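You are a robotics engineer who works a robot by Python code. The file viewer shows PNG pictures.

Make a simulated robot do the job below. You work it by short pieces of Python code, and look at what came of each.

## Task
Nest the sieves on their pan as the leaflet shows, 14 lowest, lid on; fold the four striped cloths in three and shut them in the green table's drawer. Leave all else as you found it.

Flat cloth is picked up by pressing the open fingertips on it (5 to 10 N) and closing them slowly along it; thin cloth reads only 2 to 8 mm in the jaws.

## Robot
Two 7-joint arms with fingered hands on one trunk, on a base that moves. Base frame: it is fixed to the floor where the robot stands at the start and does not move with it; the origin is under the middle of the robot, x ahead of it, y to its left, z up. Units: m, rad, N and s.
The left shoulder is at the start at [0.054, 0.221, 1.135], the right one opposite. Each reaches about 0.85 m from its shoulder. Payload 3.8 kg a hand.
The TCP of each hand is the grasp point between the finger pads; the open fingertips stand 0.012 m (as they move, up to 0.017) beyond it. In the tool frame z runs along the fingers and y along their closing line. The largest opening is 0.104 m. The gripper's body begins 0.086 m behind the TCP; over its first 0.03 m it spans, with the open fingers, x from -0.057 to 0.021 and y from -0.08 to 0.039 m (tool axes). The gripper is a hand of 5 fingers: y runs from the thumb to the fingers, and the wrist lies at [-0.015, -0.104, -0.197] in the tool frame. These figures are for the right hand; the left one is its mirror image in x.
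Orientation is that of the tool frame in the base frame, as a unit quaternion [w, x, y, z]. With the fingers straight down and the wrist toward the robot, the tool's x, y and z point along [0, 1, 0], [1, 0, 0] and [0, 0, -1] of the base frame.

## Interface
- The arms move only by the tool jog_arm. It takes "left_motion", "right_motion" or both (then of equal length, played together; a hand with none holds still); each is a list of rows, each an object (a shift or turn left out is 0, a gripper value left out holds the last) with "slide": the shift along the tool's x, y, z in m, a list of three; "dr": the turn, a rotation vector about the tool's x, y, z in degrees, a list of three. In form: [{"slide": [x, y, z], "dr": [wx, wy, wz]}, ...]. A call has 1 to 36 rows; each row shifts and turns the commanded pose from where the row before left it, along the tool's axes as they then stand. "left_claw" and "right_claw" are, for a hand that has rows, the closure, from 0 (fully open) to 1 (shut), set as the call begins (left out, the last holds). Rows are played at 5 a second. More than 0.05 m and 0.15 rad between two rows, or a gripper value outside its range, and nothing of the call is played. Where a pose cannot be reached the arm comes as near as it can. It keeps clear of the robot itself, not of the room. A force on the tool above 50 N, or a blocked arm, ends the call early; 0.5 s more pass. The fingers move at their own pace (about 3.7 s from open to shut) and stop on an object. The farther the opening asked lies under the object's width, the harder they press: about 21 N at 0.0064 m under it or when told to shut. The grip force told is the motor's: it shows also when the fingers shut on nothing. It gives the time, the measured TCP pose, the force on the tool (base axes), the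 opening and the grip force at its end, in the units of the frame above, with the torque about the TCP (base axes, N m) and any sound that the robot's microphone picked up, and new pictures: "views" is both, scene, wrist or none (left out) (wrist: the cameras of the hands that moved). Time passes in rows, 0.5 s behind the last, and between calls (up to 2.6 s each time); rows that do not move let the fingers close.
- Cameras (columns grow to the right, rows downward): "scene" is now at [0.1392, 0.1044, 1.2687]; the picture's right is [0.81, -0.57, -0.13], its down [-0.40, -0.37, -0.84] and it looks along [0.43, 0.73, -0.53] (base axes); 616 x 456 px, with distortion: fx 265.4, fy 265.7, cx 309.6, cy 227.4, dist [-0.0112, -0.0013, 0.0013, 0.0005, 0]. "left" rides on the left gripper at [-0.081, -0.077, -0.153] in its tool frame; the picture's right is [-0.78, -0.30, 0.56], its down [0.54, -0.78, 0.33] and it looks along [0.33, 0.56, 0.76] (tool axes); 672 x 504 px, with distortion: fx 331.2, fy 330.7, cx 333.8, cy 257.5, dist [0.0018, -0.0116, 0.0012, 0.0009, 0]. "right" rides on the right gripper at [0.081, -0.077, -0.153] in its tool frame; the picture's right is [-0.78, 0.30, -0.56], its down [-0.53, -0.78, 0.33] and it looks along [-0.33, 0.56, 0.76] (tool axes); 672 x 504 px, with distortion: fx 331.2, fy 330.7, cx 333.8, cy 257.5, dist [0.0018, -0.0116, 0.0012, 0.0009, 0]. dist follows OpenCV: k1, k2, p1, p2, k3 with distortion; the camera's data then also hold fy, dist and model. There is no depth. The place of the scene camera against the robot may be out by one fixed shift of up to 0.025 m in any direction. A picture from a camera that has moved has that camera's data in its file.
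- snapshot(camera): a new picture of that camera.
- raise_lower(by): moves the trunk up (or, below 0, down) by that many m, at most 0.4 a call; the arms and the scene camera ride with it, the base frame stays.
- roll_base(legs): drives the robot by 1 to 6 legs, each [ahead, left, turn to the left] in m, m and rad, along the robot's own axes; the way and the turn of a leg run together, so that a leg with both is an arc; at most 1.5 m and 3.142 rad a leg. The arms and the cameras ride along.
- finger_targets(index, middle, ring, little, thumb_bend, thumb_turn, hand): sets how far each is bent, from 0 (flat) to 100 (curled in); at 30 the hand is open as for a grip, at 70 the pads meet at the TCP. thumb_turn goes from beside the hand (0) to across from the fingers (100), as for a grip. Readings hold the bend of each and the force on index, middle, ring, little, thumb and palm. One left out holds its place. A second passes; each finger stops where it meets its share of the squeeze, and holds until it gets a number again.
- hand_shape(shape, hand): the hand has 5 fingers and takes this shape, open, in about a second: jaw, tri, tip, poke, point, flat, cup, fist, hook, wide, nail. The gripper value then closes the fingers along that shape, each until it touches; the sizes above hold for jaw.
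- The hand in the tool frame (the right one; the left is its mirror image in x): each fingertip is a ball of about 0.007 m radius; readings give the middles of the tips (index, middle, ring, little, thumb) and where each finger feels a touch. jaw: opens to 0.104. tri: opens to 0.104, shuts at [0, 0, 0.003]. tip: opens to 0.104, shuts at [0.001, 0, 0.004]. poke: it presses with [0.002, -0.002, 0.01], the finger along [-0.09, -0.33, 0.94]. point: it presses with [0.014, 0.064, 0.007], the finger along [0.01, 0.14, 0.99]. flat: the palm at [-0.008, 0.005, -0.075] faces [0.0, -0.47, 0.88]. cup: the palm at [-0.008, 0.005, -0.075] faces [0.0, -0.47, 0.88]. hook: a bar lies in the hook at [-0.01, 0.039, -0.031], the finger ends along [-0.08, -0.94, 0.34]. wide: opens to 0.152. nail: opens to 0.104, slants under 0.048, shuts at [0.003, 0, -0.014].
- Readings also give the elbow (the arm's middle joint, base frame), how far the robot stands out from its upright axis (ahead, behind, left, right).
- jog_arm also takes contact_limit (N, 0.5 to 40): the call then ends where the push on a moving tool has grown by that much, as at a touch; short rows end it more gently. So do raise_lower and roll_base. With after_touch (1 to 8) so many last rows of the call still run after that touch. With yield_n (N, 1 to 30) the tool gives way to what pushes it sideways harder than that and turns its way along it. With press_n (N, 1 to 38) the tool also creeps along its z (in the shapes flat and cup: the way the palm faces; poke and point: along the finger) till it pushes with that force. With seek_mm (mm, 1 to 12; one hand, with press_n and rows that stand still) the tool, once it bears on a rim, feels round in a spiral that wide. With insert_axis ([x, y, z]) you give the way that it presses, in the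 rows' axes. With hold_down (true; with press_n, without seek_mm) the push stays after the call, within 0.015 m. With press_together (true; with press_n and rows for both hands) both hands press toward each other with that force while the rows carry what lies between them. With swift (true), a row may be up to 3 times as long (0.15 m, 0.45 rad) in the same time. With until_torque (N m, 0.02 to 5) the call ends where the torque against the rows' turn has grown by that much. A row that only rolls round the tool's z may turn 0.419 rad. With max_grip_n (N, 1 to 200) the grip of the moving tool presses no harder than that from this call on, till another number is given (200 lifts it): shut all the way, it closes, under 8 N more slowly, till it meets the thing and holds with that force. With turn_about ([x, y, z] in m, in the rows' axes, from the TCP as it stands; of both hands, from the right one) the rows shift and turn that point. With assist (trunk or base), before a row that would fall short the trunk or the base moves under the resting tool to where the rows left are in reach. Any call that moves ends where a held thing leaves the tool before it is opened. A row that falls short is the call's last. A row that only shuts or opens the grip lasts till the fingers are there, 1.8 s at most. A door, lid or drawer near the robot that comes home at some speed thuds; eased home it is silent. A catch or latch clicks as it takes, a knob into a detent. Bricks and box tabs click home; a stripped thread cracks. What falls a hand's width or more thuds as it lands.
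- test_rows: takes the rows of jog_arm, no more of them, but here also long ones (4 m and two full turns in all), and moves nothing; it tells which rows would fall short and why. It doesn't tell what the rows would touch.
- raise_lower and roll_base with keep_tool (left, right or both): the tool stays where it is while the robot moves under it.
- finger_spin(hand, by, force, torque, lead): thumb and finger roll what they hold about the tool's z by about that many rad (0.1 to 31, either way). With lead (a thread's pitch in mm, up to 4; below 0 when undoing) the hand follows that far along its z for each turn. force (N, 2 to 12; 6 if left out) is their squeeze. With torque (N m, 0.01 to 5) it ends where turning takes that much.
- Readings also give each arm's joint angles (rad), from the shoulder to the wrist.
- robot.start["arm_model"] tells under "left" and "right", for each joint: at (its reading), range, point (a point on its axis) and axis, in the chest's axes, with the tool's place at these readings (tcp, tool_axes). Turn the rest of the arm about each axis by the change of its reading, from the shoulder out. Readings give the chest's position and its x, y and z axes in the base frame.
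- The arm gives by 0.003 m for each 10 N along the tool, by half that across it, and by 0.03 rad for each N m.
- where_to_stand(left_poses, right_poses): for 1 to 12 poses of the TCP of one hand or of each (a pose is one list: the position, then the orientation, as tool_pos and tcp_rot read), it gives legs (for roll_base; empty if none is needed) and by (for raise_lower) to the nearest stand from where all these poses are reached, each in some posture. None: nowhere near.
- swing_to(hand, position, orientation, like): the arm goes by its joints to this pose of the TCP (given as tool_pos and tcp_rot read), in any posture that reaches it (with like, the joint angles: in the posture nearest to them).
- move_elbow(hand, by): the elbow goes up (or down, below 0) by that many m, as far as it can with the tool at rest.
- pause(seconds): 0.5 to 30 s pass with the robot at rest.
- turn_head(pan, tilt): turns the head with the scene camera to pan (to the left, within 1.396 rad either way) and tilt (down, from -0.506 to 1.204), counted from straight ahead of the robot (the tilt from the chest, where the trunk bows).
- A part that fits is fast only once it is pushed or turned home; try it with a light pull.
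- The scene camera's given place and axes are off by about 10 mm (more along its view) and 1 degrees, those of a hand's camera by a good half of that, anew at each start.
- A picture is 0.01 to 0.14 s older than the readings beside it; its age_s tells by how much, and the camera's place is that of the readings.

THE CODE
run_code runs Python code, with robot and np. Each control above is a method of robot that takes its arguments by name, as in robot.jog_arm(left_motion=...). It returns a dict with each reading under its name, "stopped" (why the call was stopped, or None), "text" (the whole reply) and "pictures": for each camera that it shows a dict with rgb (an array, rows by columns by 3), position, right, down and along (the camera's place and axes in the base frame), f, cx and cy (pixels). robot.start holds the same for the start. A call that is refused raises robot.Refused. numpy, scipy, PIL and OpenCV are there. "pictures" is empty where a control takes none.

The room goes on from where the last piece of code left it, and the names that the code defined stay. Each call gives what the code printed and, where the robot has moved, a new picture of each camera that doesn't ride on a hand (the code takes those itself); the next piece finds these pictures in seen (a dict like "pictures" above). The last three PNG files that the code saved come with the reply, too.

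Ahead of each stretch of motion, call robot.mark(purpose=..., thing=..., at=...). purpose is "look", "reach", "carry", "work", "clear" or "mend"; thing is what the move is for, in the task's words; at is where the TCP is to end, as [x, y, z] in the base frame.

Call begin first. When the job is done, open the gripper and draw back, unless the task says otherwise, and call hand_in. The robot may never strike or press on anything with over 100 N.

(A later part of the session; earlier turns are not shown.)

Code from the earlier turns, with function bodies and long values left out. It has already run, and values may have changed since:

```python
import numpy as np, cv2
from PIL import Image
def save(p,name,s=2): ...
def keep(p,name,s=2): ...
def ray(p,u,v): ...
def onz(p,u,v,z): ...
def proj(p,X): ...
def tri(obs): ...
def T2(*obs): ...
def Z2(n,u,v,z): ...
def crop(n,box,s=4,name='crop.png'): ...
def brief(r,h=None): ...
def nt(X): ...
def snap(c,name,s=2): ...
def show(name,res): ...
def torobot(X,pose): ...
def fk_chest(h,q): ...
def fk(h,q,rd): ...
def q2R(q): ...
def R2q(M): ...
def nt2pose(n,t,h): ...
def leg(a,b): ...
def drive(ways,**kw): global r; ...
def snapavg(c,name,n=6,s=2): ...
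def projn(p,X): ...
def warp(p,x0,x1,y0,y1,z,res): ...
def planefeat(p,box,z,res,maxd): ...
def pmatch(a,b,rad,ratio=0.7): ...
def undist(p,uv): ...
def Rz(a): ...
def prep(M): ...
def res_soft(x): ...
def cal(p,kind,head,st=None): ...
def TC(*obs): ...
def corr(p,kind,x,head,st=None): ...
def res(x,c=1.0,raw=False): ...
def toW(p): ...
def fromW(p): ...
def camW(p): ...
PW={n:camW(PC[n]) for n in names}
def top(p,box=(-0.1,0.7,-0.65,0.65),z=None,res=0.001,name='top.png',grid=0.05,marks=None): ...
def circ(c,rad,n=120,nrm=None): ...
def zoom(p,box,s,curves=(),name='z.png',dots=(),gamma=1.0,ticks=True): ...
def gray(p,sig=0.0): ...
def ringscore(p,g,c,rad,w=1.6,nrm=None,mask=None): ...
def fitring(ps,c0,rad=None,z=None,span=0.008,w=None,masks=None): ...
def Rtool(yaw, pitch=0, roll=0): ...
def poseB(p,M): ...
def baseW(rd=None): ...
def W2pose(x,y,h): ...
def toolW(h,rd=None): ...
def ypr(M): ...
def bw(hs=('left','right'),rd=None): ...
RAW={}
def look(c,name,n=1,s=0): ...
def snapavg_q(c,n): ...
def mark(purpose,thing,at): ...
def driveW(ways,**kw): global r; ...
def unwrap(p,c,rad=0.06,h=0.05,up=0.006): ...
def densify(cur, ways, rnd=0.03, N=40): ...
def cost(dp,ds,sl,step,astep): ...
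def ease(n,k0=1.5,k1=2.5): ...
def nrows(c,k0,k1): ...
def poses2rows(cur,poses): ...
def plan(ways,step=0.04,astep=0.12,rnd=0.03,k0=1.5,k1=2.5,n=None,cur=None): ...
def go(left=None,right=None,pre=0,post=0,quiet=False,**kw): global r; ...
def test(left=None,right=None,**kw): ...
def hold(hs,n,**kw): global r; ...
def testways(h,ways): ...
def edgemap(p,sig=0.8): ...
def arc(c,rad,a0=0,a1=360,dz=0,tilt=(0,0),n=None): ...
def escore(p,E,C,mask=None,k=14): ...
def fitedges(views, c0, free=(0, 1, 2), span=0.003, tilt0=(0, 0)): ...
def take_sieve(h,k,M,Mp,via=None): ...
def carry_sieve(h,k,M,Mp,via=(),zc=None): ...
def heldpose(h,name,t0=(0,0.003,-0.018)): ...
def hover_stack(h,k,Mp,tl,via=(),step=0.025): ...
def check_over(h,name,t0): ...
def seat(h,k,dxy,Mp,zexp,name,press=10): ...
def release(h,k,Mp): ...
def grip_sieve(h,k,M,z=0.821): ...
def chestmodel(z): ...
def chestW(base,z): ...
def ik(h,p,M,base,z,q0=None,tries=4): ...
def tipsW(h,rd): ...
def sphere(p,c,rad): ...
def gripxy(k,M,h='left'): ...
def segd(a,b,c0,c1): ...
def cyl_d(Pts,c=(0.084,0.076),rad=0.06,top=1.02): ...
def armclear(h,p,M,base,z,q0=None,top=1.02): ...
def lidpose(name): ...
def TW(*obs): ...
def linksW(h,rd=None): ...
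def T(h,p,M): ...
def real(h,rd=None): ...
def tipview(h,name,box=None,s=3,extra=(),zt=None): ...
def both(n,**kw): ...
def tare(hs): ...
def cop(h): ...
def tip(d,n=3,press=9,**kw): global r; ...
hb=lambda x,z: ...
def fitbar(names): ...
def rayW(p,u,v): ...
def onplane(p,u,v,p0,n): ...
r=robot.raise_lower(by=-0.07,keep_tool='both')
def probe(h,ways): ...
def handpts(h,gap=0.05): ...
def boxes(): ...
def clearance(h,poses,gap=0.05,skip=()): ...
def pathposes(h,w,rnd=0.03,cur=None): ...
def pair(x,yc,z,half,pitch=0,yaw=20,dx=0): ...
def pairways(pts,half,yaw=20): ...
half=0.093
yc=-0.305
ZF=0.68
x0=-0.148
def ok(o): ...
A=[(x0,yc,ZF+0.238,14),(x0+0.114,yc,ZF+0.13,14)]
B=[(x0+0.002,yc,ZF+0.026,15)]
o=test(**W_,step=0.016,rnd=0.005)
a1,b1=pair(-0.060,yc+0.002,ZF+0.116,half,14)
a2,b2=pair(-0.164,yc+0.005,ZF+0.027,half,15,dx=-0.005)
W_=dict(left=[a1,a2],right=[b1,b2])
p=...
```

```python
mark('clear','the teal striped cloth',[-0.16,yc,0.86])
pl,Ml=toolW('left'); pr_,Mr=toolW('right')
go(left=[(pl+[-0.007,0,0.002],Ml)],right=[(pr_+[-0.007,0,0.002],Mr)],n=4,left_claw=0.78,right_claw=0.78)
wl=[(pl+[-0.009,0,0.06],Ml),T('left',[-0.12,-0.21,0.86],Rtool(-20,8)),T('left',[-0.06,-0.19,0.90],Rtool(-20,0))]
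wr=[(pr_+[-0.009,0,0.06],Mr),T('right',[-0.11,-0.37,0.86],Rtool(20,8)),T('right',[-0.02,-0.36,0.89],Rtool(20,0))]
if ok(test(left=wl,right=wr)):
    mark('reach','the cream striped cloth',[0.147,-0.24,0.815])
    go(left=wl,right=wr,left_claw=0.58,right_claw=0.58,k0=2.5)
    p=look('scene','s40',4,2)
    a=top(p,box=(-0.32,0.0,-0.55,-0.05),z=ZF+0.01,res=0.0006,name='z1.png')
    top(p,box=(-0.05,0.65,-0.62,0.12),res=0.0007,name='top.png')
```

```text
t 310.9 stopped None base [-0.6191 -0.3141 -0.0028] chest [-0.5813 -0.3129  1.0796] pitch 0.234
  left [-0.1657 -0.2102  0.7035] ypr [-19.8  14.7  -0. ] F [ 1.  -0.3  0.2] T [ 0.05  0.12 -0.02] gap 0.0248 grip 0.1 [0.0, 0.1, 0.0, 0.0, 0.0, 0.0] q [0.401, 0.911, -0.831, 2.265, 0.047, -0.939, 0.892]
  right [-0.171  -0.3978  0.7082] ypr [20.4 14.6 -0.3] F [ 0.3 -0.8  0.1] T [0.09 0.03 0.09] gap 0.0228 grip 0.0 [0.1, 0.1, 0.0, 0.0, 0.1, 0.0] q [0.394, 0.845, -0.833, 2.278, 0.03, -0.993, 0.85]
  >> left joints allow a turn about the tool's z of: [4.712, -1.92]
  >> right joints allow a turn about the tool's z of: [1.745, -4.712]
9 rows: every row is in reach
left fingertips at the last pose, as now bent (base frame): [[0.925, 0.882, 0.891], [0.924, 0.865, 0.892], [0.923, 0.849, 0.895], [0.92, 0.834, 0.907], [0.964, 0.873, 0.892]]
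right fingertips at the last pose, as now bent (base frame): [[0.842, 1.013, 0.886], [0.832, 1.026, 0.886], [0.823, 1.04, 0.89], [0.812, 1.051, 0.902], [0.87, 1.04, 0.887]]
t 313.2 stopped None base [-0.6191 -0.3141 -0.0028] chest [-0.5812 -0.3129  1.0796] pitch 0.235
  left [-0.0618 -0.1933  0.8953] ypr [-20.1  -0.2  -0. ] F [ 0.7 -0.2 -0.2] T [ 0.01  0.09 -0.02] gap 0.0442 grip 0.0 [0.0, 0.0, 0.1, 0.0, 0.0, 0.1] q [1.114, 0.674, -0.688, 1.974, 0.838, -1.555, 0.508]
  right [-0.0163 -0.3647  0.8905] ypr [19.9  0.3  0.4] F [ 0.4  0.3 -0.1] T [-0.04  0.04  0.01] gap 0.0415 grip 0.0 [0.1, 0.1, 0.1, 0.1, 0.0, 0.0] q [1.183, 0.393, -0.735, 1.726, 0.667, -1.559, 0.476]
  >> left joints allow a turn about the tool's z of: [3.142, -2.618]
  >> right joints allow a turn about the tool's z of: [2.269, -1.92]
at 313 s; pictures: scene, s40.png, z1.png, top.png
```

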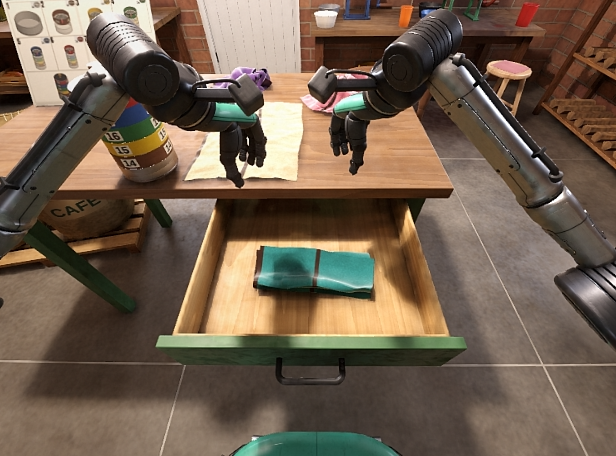

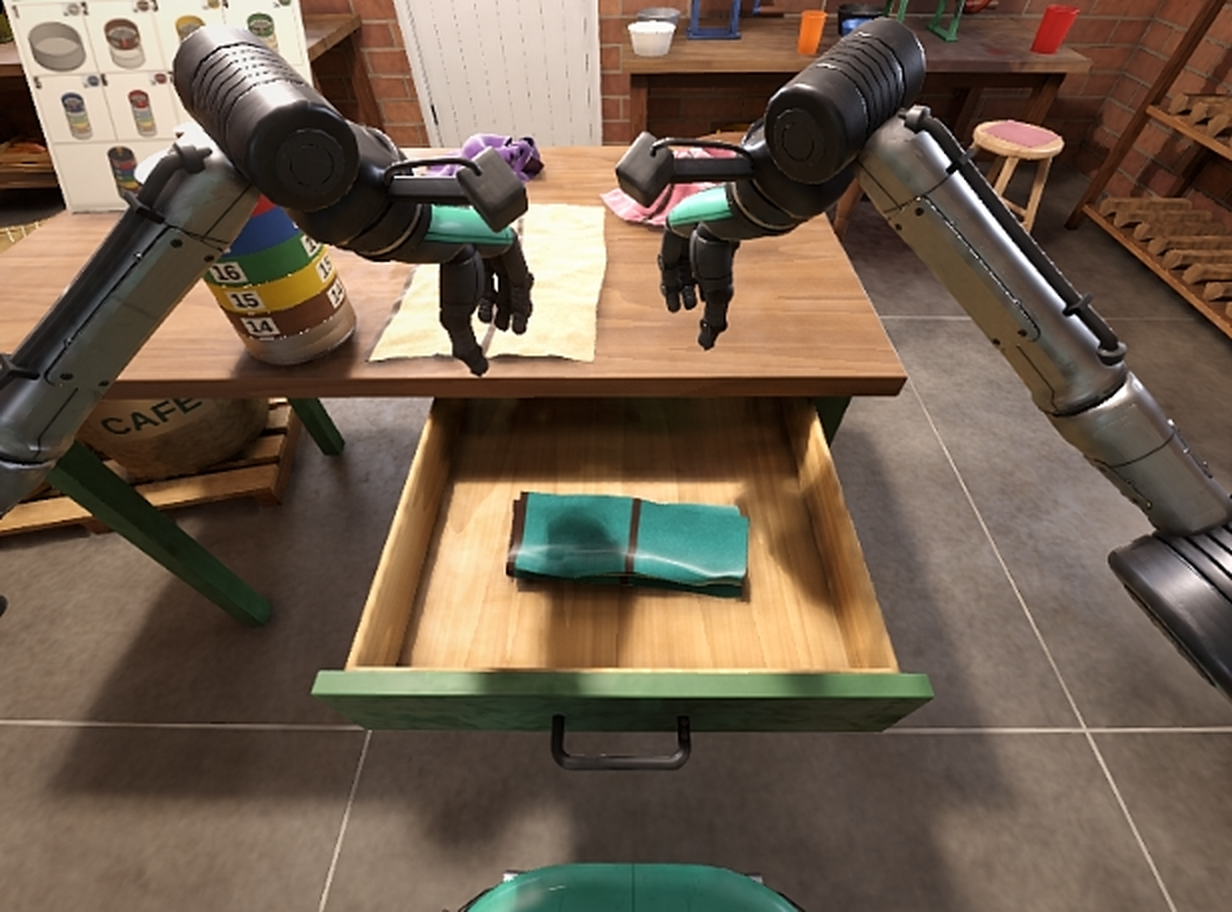

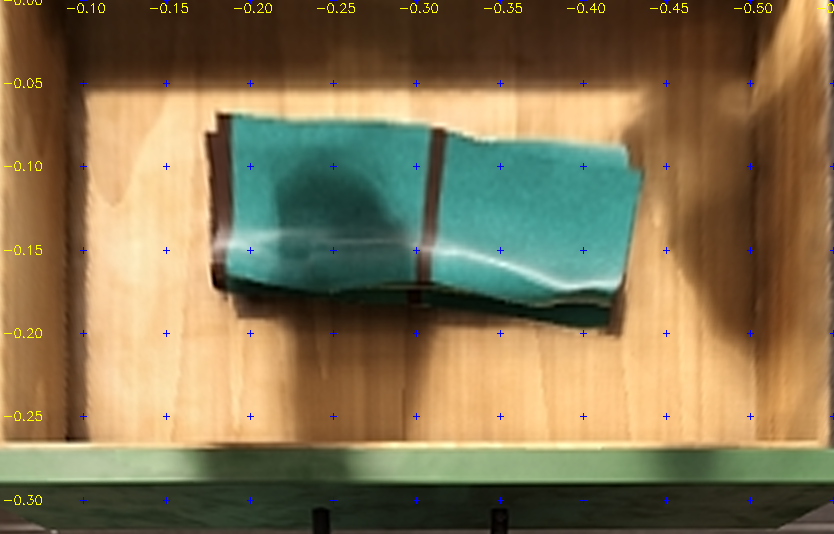

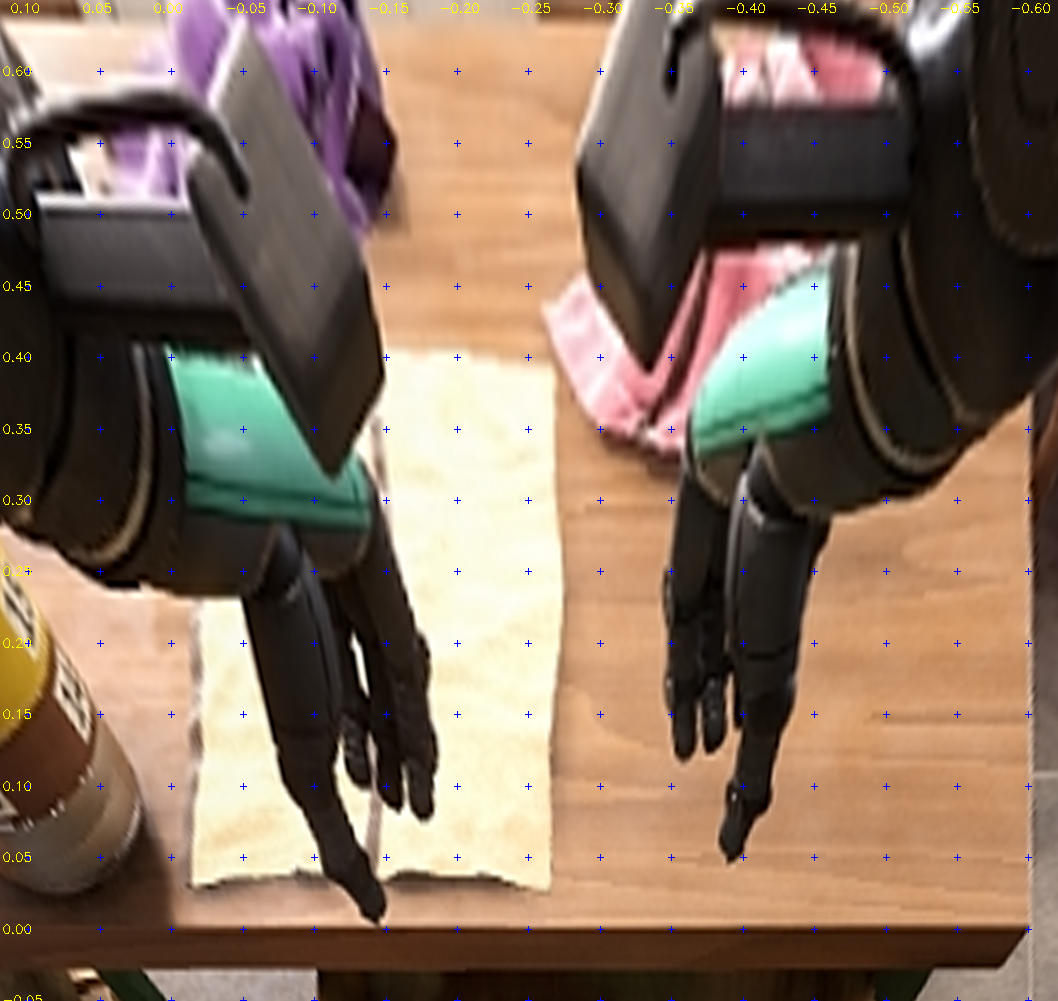

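```python
p=look('scene','s40',6,0)
a=zoom(p,(240,230,390,310),8,[],name='z1.png',gamma=0.7)
a=zoom(PW['l50'],(290,30,672,390),3,[],name='z2.png',gamma=0.6)
a=zoom(PW['r50'],(20,20,400,400),3,[],name='z3.png',gamma=0.6)
```

```text
at 313 s; pictures: z1.png, z2.png, z3.png
```

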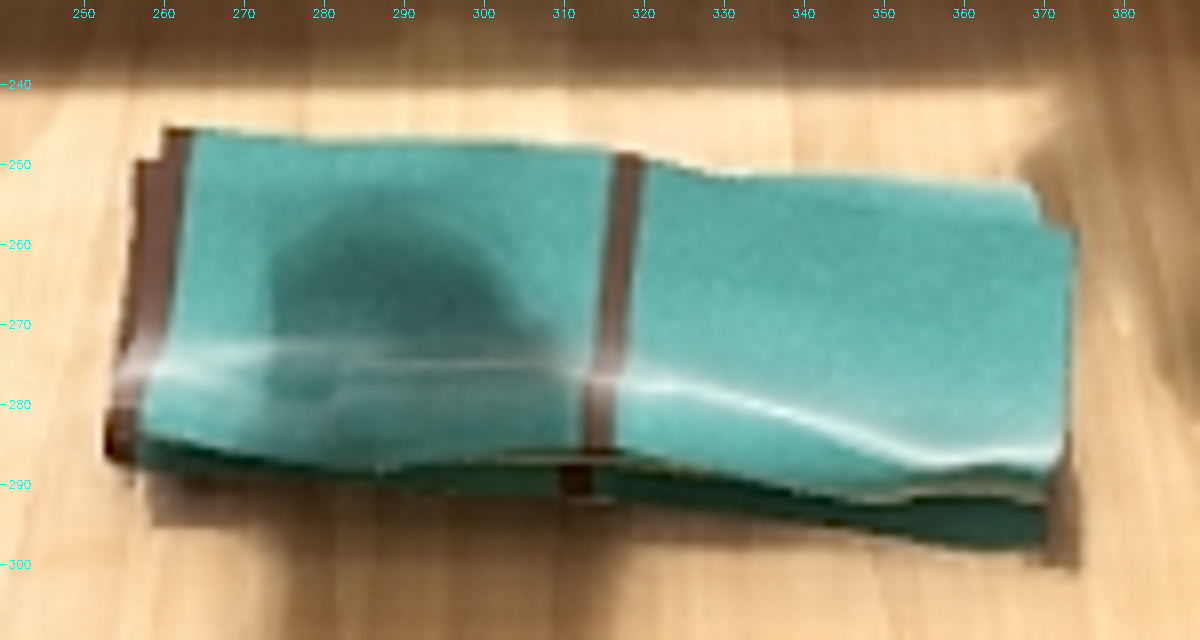

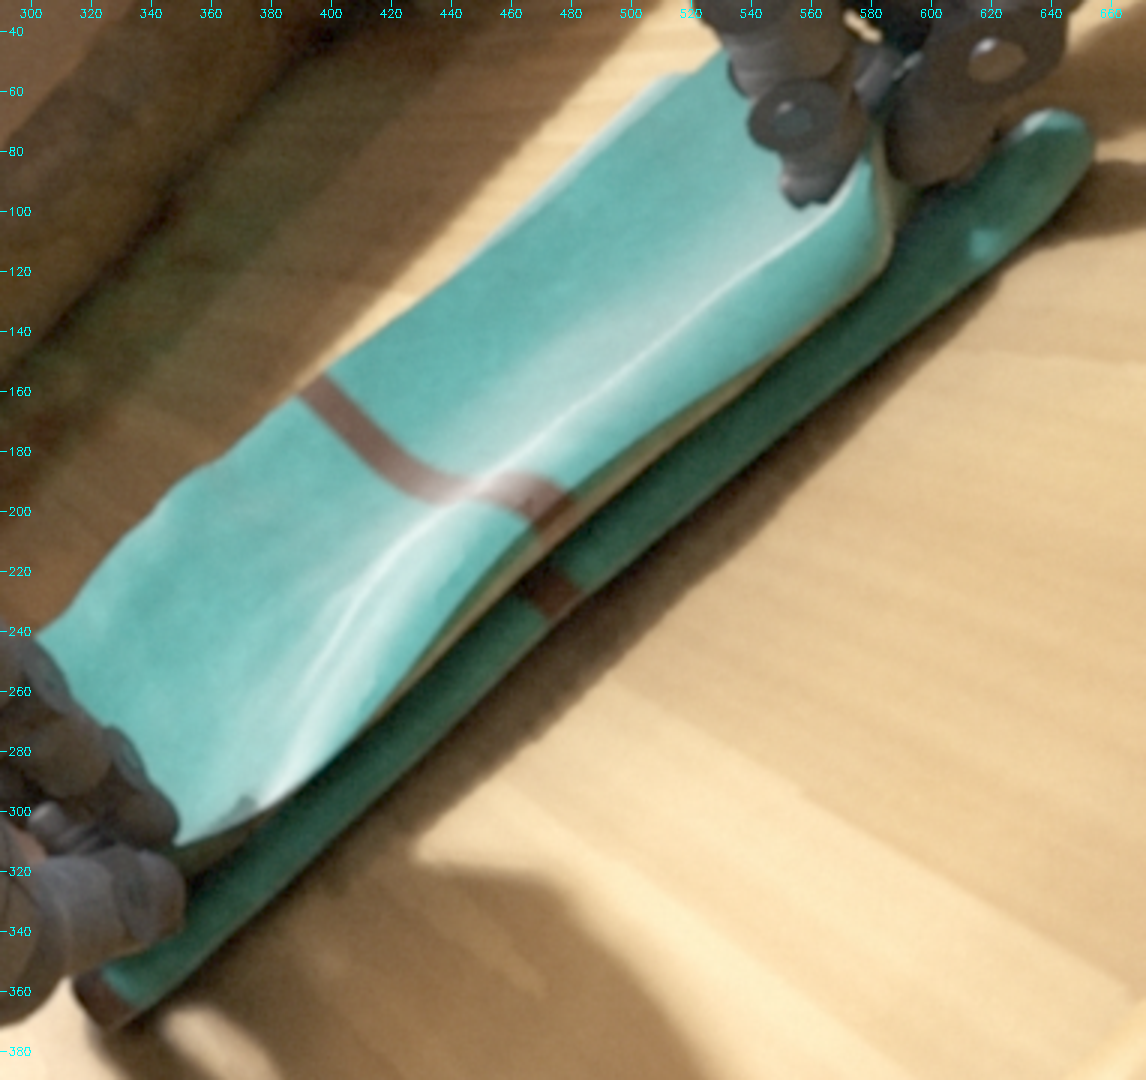

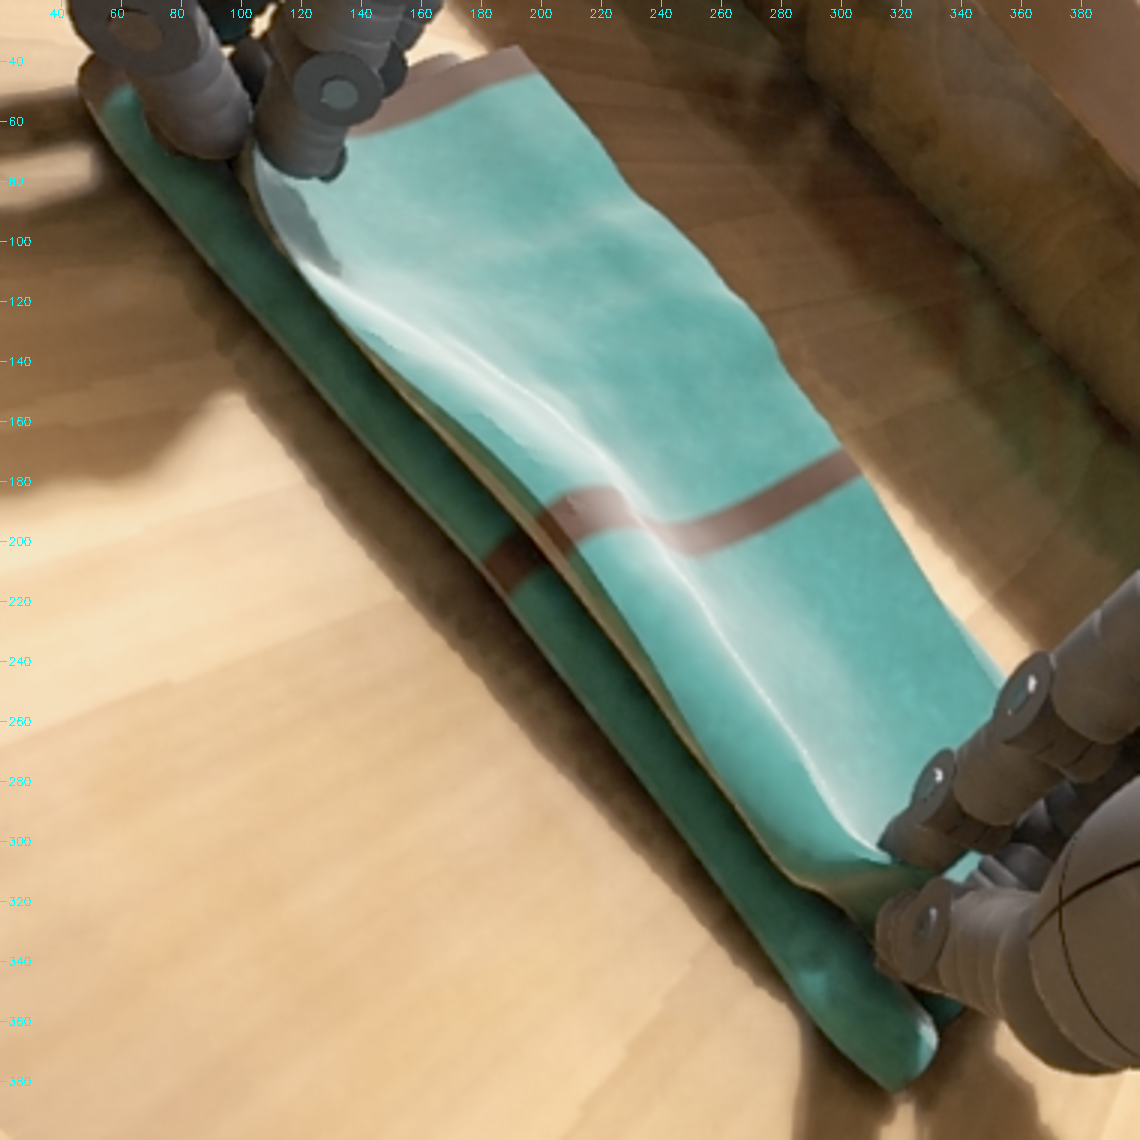

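```python
a=zoom(PW['s38'],(240,255,390,305),8,[],name=None,gamma=0.6)
b=zoom(PW['r50'],(270,310,370,400),6,[],name=None,gamma=0.45); c=zoom(PW['l50'],(580,40,672,130),6,[],name=None,gamma=0.45)
bc=np.hstack([b,c]); Wd=min(a.shape[1],bc.shape[1])
Image.fromarray(np.vstack([a[:,:Wd],bc[:,:Wd]])).save('z1.png')
look('left','l51',2,0); look('right','r51',2,0)
Image.fromarray(np.hstack([RAW['l51'][0]['rgb'],RAW['r51'][0]['rgb']]).astype(np.uint8)).save('z2.png')
```

```text
at 313 s; pictures: z1.png, z2.png
```

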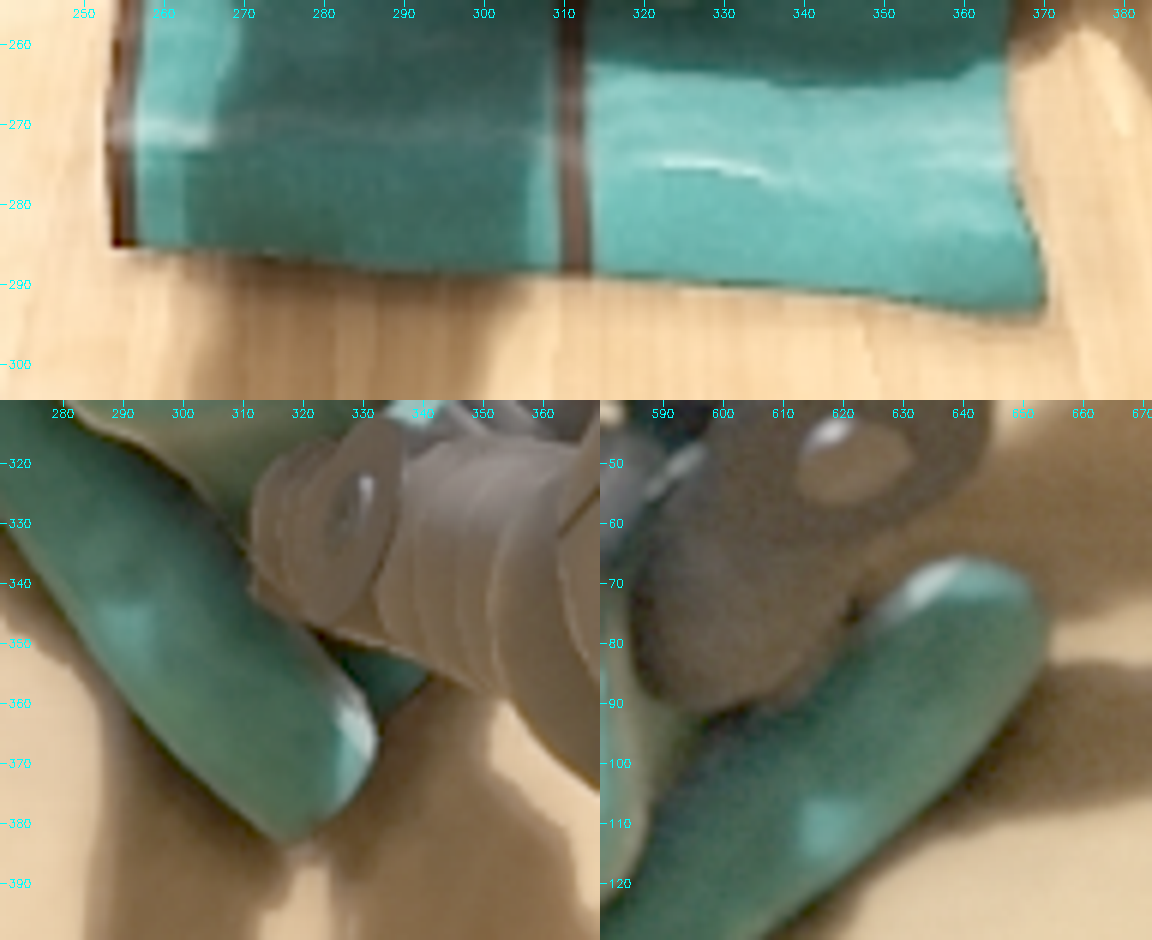

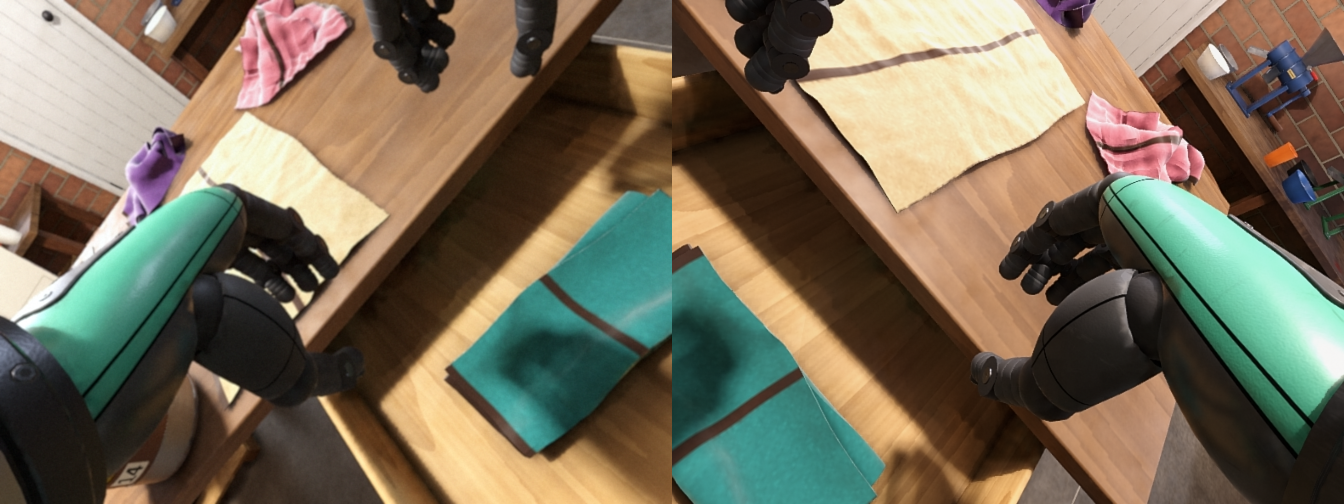

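```python
print('far mid',TW(('s40',318,249),('l51',545,277),('r51',129,374)))
print('far left top',TW(('s40',260,245.5),('l51',452,364),('r51',28,247)))
print('near mid',TW(('s40',314.3,287),('l51',642,354)))
print('near left',TW(('s40',253,287),('l51',528,457)))
a=zoom(PW['l51'],(430,170,672,470),3,[],name=None,gamma=0.6); b=zoom(PW['r51'],(0,204,230,504),3,[],name=None,gamma=0.6)
Image.fromarray(np.hstack([a,b])).save('z1.png')
```

```text
far mid (array([-0.0852, -0.3131,  0.7   ]), [0.0004, 0.0023, 0.0026])
far left top (array([-0.0778, -0.1868,  0.705 ]), [0.0034, 0.0041, 0.0007])
near mid (array([-0.1726, -0.3032,  0.6898]), [0.0011, 0.0011])
near left (array([-0.1674, -0.1756,  0.6798]), [0.0007, 0.0007])
at 313 s; pictures: z1.png
```

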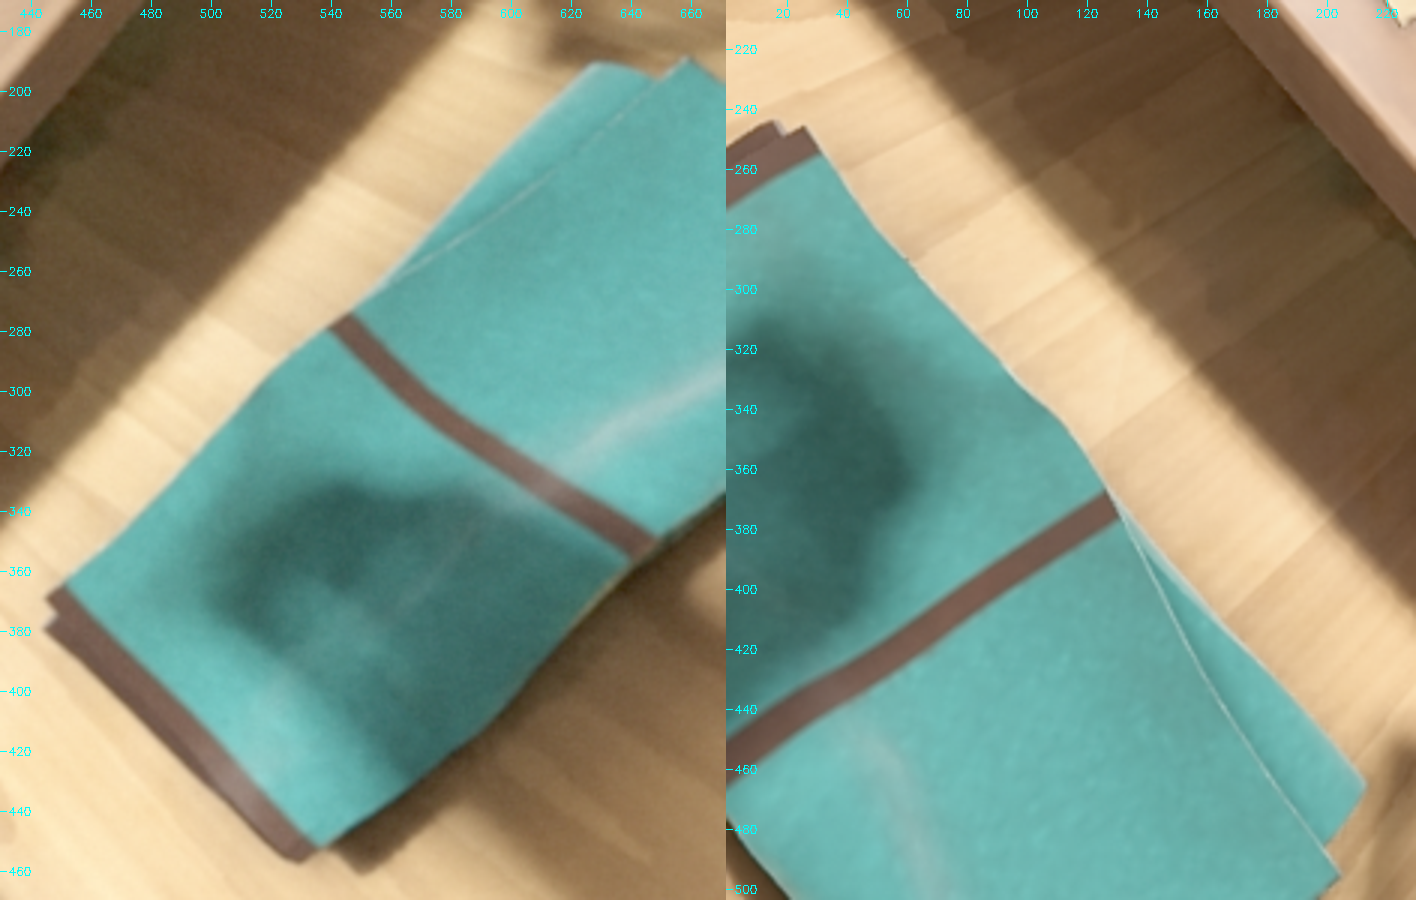

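```python
mark('mend','the teal striped cloth',[-0.165,-0.30,0.705])
wl=[T('left',[-0.155,-0.207,0.80],Rtool(-20,4)),T('left',[-0.160,-0.207,0.724],Rtool(-20,4))]
wr=[T('right',[-0.16,-0.392,0.80],Rtool(20,4)),T('right',[-0.174,-0.394,0.724],Rtool(20,4))]
for h,w in (('left',wl),('right',wr)): print(h,clearance(h,pathposes(h,w),gap=0.044))
if ok(test(left=wl,right=wr)):
    go(left=wl,right=wr,left_claw=0.62,right_claw=0.62)
    look('left','l52',3,0); look('right','r52',3,0); look('scene','s41',3,0)
    zoom(PW['l52'],(290,20,672,420),3,[],name='z1.png',gamma=0.6); zoom(PW['r52'],(10,20,400,430),3,[],name='z2.png',gamma=0.6)
```

```text
left {'top': (0.075, 11, 1), 'front': (0.049, 60, 8), 'lw': (0.074, 60, 10), 'rw': (0.245, 60, 13), 'stack': np.float64(0.184)}
right {'top': (0.056, 10, 1), 'front': (0.042, 60, 8), 'lw': (0.257, 60, 13), 'rw': (0.066, 60, 6), 'stack': np.float64(0.353)}
8 rows: every row is in reach
left fingertips at the last pose, as now bent (base frame): [[1.005, 0.925, 0.715], [1.004, 0.908, 0.716], [1.003, 0.892, 0.719], [1.0, 0.877, 0.732], [1.063, 0.914, 0.712]]
right fingertips at the last pose, as now bent (base frame): [[0.972, 1.08, 0.721], [0.962, 1.094, 0.721], [0.953, 1.107, 0.725], [0.943, 1.119, 0.737], [1.015, 1.118, 0.718]]
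t 315.5 stopped None base [-0.6191 -0.3141 -0.0028] chest [-0.5812 -0.3129  1.0795] pitch 0.235
  left [-0.16   -0.2095  0.7165] ypr [-20.2   4.    0.1] F [ 0.9 -0.5  0.2] T [0.08 0.12 0.  ] gap 0.0391 grip 0.0 [0.1, 0.0, 0.0, 0.0, 0.1, 0.1] q [0.593, 0.864, -0.855, 2.229, 0.36, -1.152, 0.756]
  right [-0.1696 -0.3992  0.7224] ypr [19.8  3.9 -0.6] F [-0.1 -0.2 -0.1] T [ 0.04 -0.02  0.02] gap 0.0394 grip 0.0 [0.0, 0.0, 0.0, 0.0, 0.0, 0.0] q [0.56, 0.787, -0.838, 2.257, 0.3, -1.236, 0.744]
  >> left joints allow a turn about the tool's z of: [3.84, -1.222]
  >> right joints allow a turn about the tool's z of: [1.571, -4.014]
at 315 s; pictures: scene, z1.png, z2.png
```

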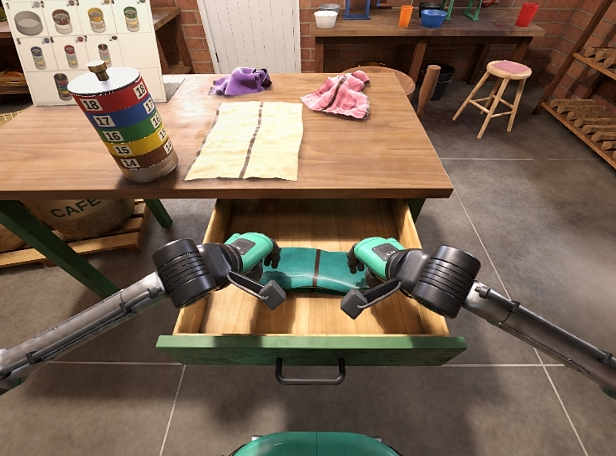

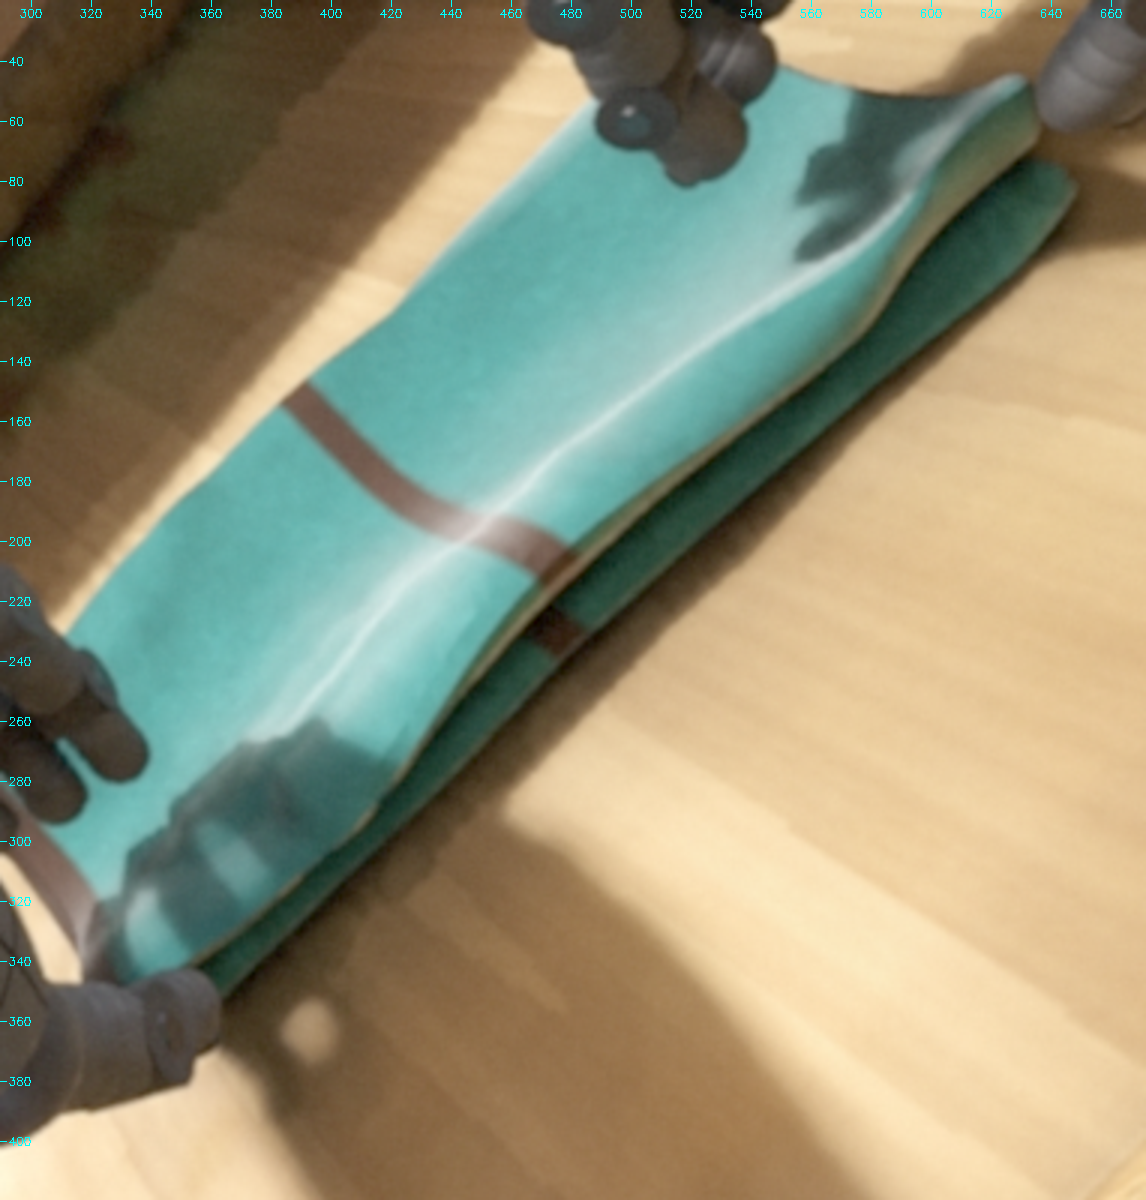

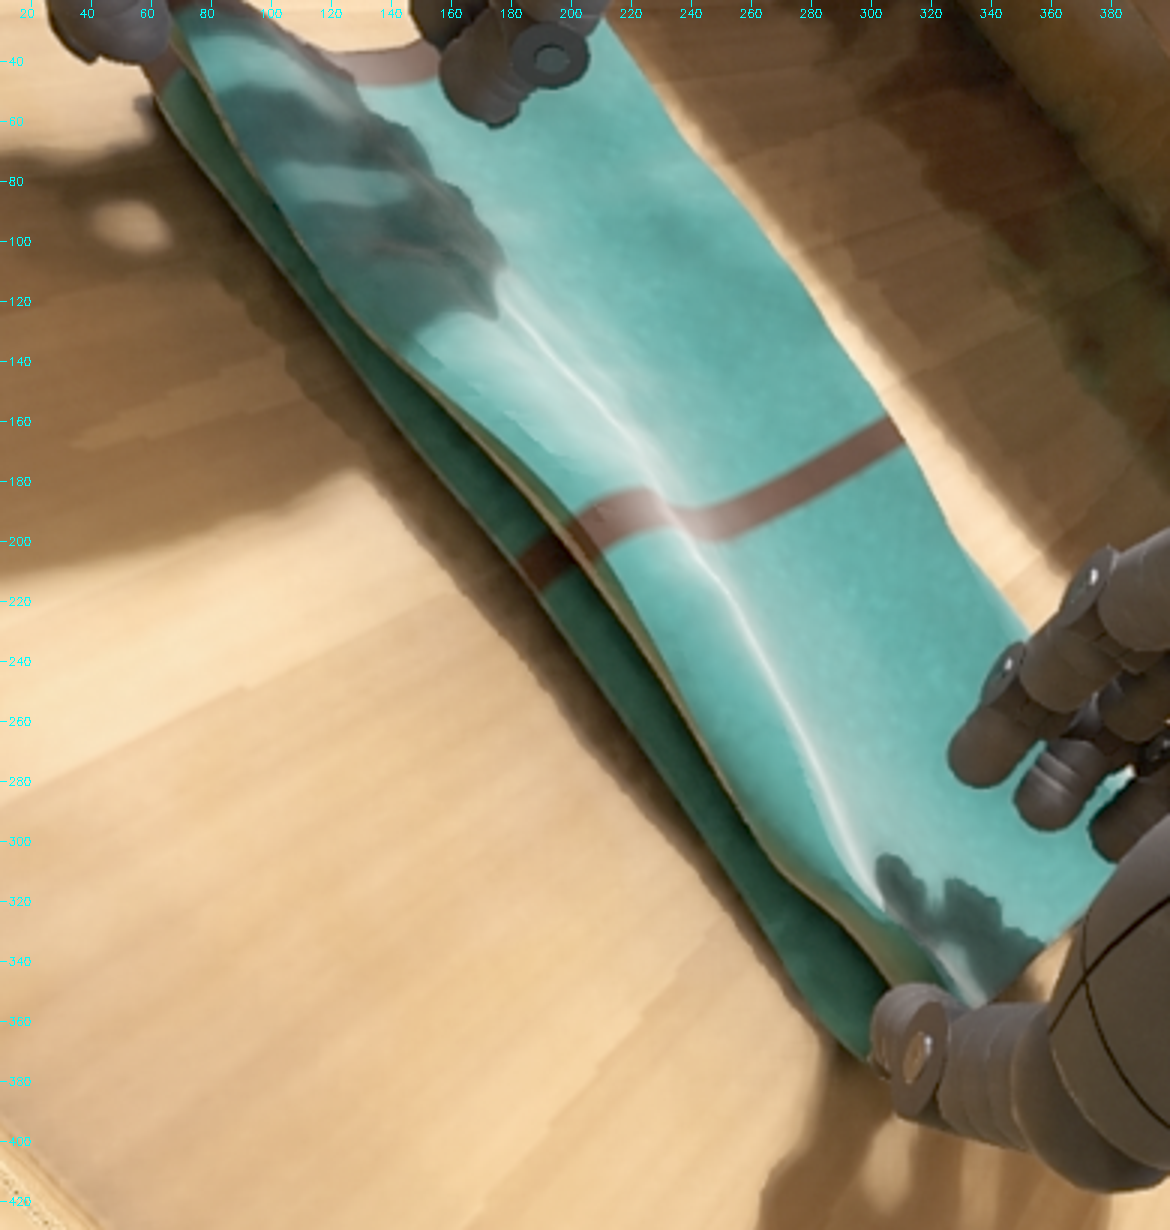

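```python
print('top fold mid',TW(('l52',474,210),('r52',203,200),('s41',314.3,287)))
print('bottom fold mid',TW(('l52',478,233),('r52',187,211),('s41',311.5,290.5)))
print('top fold right end',TW(('l52',627,46),('r52',336,353)))
print('top fold right end',TW(('l52',627,46),('s40',372,286)))
print('bottom right end',TW(('l52',646,82),('s40',370.5,296)))
print('left end valley',TW(('l52',322,322),('r52',135,42)))
for h in ('left','right'):
    pr,Mx=toolW(h); print(h,np.round(np.array(r[h+'_fingertips'])@Mx.T+real(h),3)[[0,1,4]].tolist())
# profile of the top layer along the mid stripe
for a,b in [((389,151),(309,162)),((430,190),(256,194)),((450,196),(233,189)),((465,201),(217,187))]: print(TW(('l52',*a),('r52',*b)))
```

```text
top fold mid (array([-0.175 , -0.3032,  0.701 ]), [0.0026, 0.0003, 0.0029])
bottom fold mid (array([-0.1739, -0.2979,  0.68  ]), [0.0017, 0.0004, 0.0013])
top fold right end (array([-0.1767, -0.4162,  0.7032]), [0.0006, 0.0006])
top fold right end (array([-0.1749, -0.4197,  0.6993]), [0.0003, 0.0003])
bottom right end (array([-0.186 , -0.4188,  0.6773]), [0.0003, 0.0003])
left end valley (array([-0.124 , -0.1833,  0.6817]), [0.002, 0.002])
left [[-0.136, -0.222, 0.721], [-0.13, -0.206, 0.72], [-0.184, -0.197, 0.718]]
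right [[-0.151, -0.38, 0.72], [-0.145, -0.397, 0.721], [-0.199, -0.405, 0.718]]
(array([-0.081 , -0.3132,  0.6986]), [0.0002, 0.0002])
(array([-0.1193, -0.3082,  0.6754]), [0.0014, 0.0014])
(array([-0.1511, -0.3044,  0.6977]), [0.0002, 0.0002])
(array([-0.1678, -0.3026,  0.7083]), [0.0006, 0.0006])
at 315 s; pictures: none, as the robot has not moved
```

```python
go(left=[T('left',[-0.161,-0.209,0.7005],Rtool(-20,0))],right=[T('right',[-0.174,-0.394,0.7005],Rtool(20,0))],n=3,contact_limit=6)
look('left','l53',2,0); look('right','r53',2,0)
go(left=[T('left',[-0.154,-0.210,0.7005],Rtool(-20,0))],right=[T('right',[-0.166,-0.394,0.7005],Rtool(20,0))],n=7,post=2,left_claw=1,right_claw=1)
for h in ('left','right'): print(h,r[h+'_fingertips'])
look('left','l54',3,0); look('right','r54',3,0)
zoom(PW['l54'],(290,20,672,420),3,[],name='z1.png',gamma=0.6); zoom(PW['r54'],(10,20,400,430),3,[],name='z2.png',gamma=0.6)
```

```text
t 316.8 stopped None base [-0.619  -0.3142 -0.0028] chest [-0.5812 -0.3128  1.0795] pitch 0.235
  left [-0.1613 -0.2116  0.6941] ypr [-19.9   0.5  -0.1] F [ 0.7 -0.3  0.1] T [ 0.05  0.11 -0.01] gap 0.0391 grip 0.1 [0.0, 0.0, 0.0, 0.0, 0.0, 0.1] q [0.602, 0.822, -0.88, 2.162, 0.38, -1.169, 0.733]
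  right [-0.1683 -0.3981  0.6995] ypr [20.2  0.4  0.3] F [ 0.1 -0.  -0.3] T [ 0.02 -0.03  0.01] gap 0.0394 grip 0.1 [0.1, 0.0, 0.0, 0.0, 0.1, 0.0] q [0.571, 0.757, -0.853, 2.18, 0.346, -1.229, 0.71]
  >> left joints allow a turn about the tool's z of: [3.84, -1.222]
  >> right joints allow a turn about the tool's z of: [1.571, -3.84]
t 320.8 stopped None base [-0.619  -0.3142 -0.0028] chest [-0.5815 -0.313   1.0795] pitch 0.234
  left [-0.1554 -0.2134  0.6961] ypr [-19.9  -0.1   0.1] F [ 0.3 -1.9  2. ] T [0.07 0.09 0.02] gap 0.0 grip 21.0 [0.0, 0.0, 0.1, 0.0, 0.0, 0.0] q [0.625, 0.801, -0.88, 2.142, 0.396, -1.19, 0.717]
  right [-0.1625 -0.397   0.7005] ypr [20.2 -0.2  0.2] F [-0.2  0.9  1.2] T [ 0.02 -0.03 -0.02] gap 0.0 grip 21.6 [0.0, 0.0, 0.1, 0.1, 0.0, 0.0] q [0.593, 0.738, -0.853, 2.155, 0.361, -1.244, 0.695]
  >> left_mean force: [-0.94, 1.7, 2.06]
  >> right_mean force: [0.39, -0.69, 1.18]
  >> left joints allow a turn about the tool's z of: [3.84, -1.222]
  >> right joints allow a turn about the tool's z of: [1.571, -3.84]
left [[-0.0061, 0.0056, 0.005], [0.0107, 0.0048, 0.0062], [0.0266, -0.0004, -0.0003], [0.0417, 0.0014, -0.0121], [0.002, -0.0051, 0.0047]]
right [[0.0068, 0.0039, 0.0054], [-0.0127, 0.0052, 0.0052], [-0.0272, -0.0007, 0.0012], [-0.0412, 0.0018, -0.0123], [0.0008, -0.0084, 0.0035]]
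at 321 s; pictures: scene, z1.png, z2.png
```

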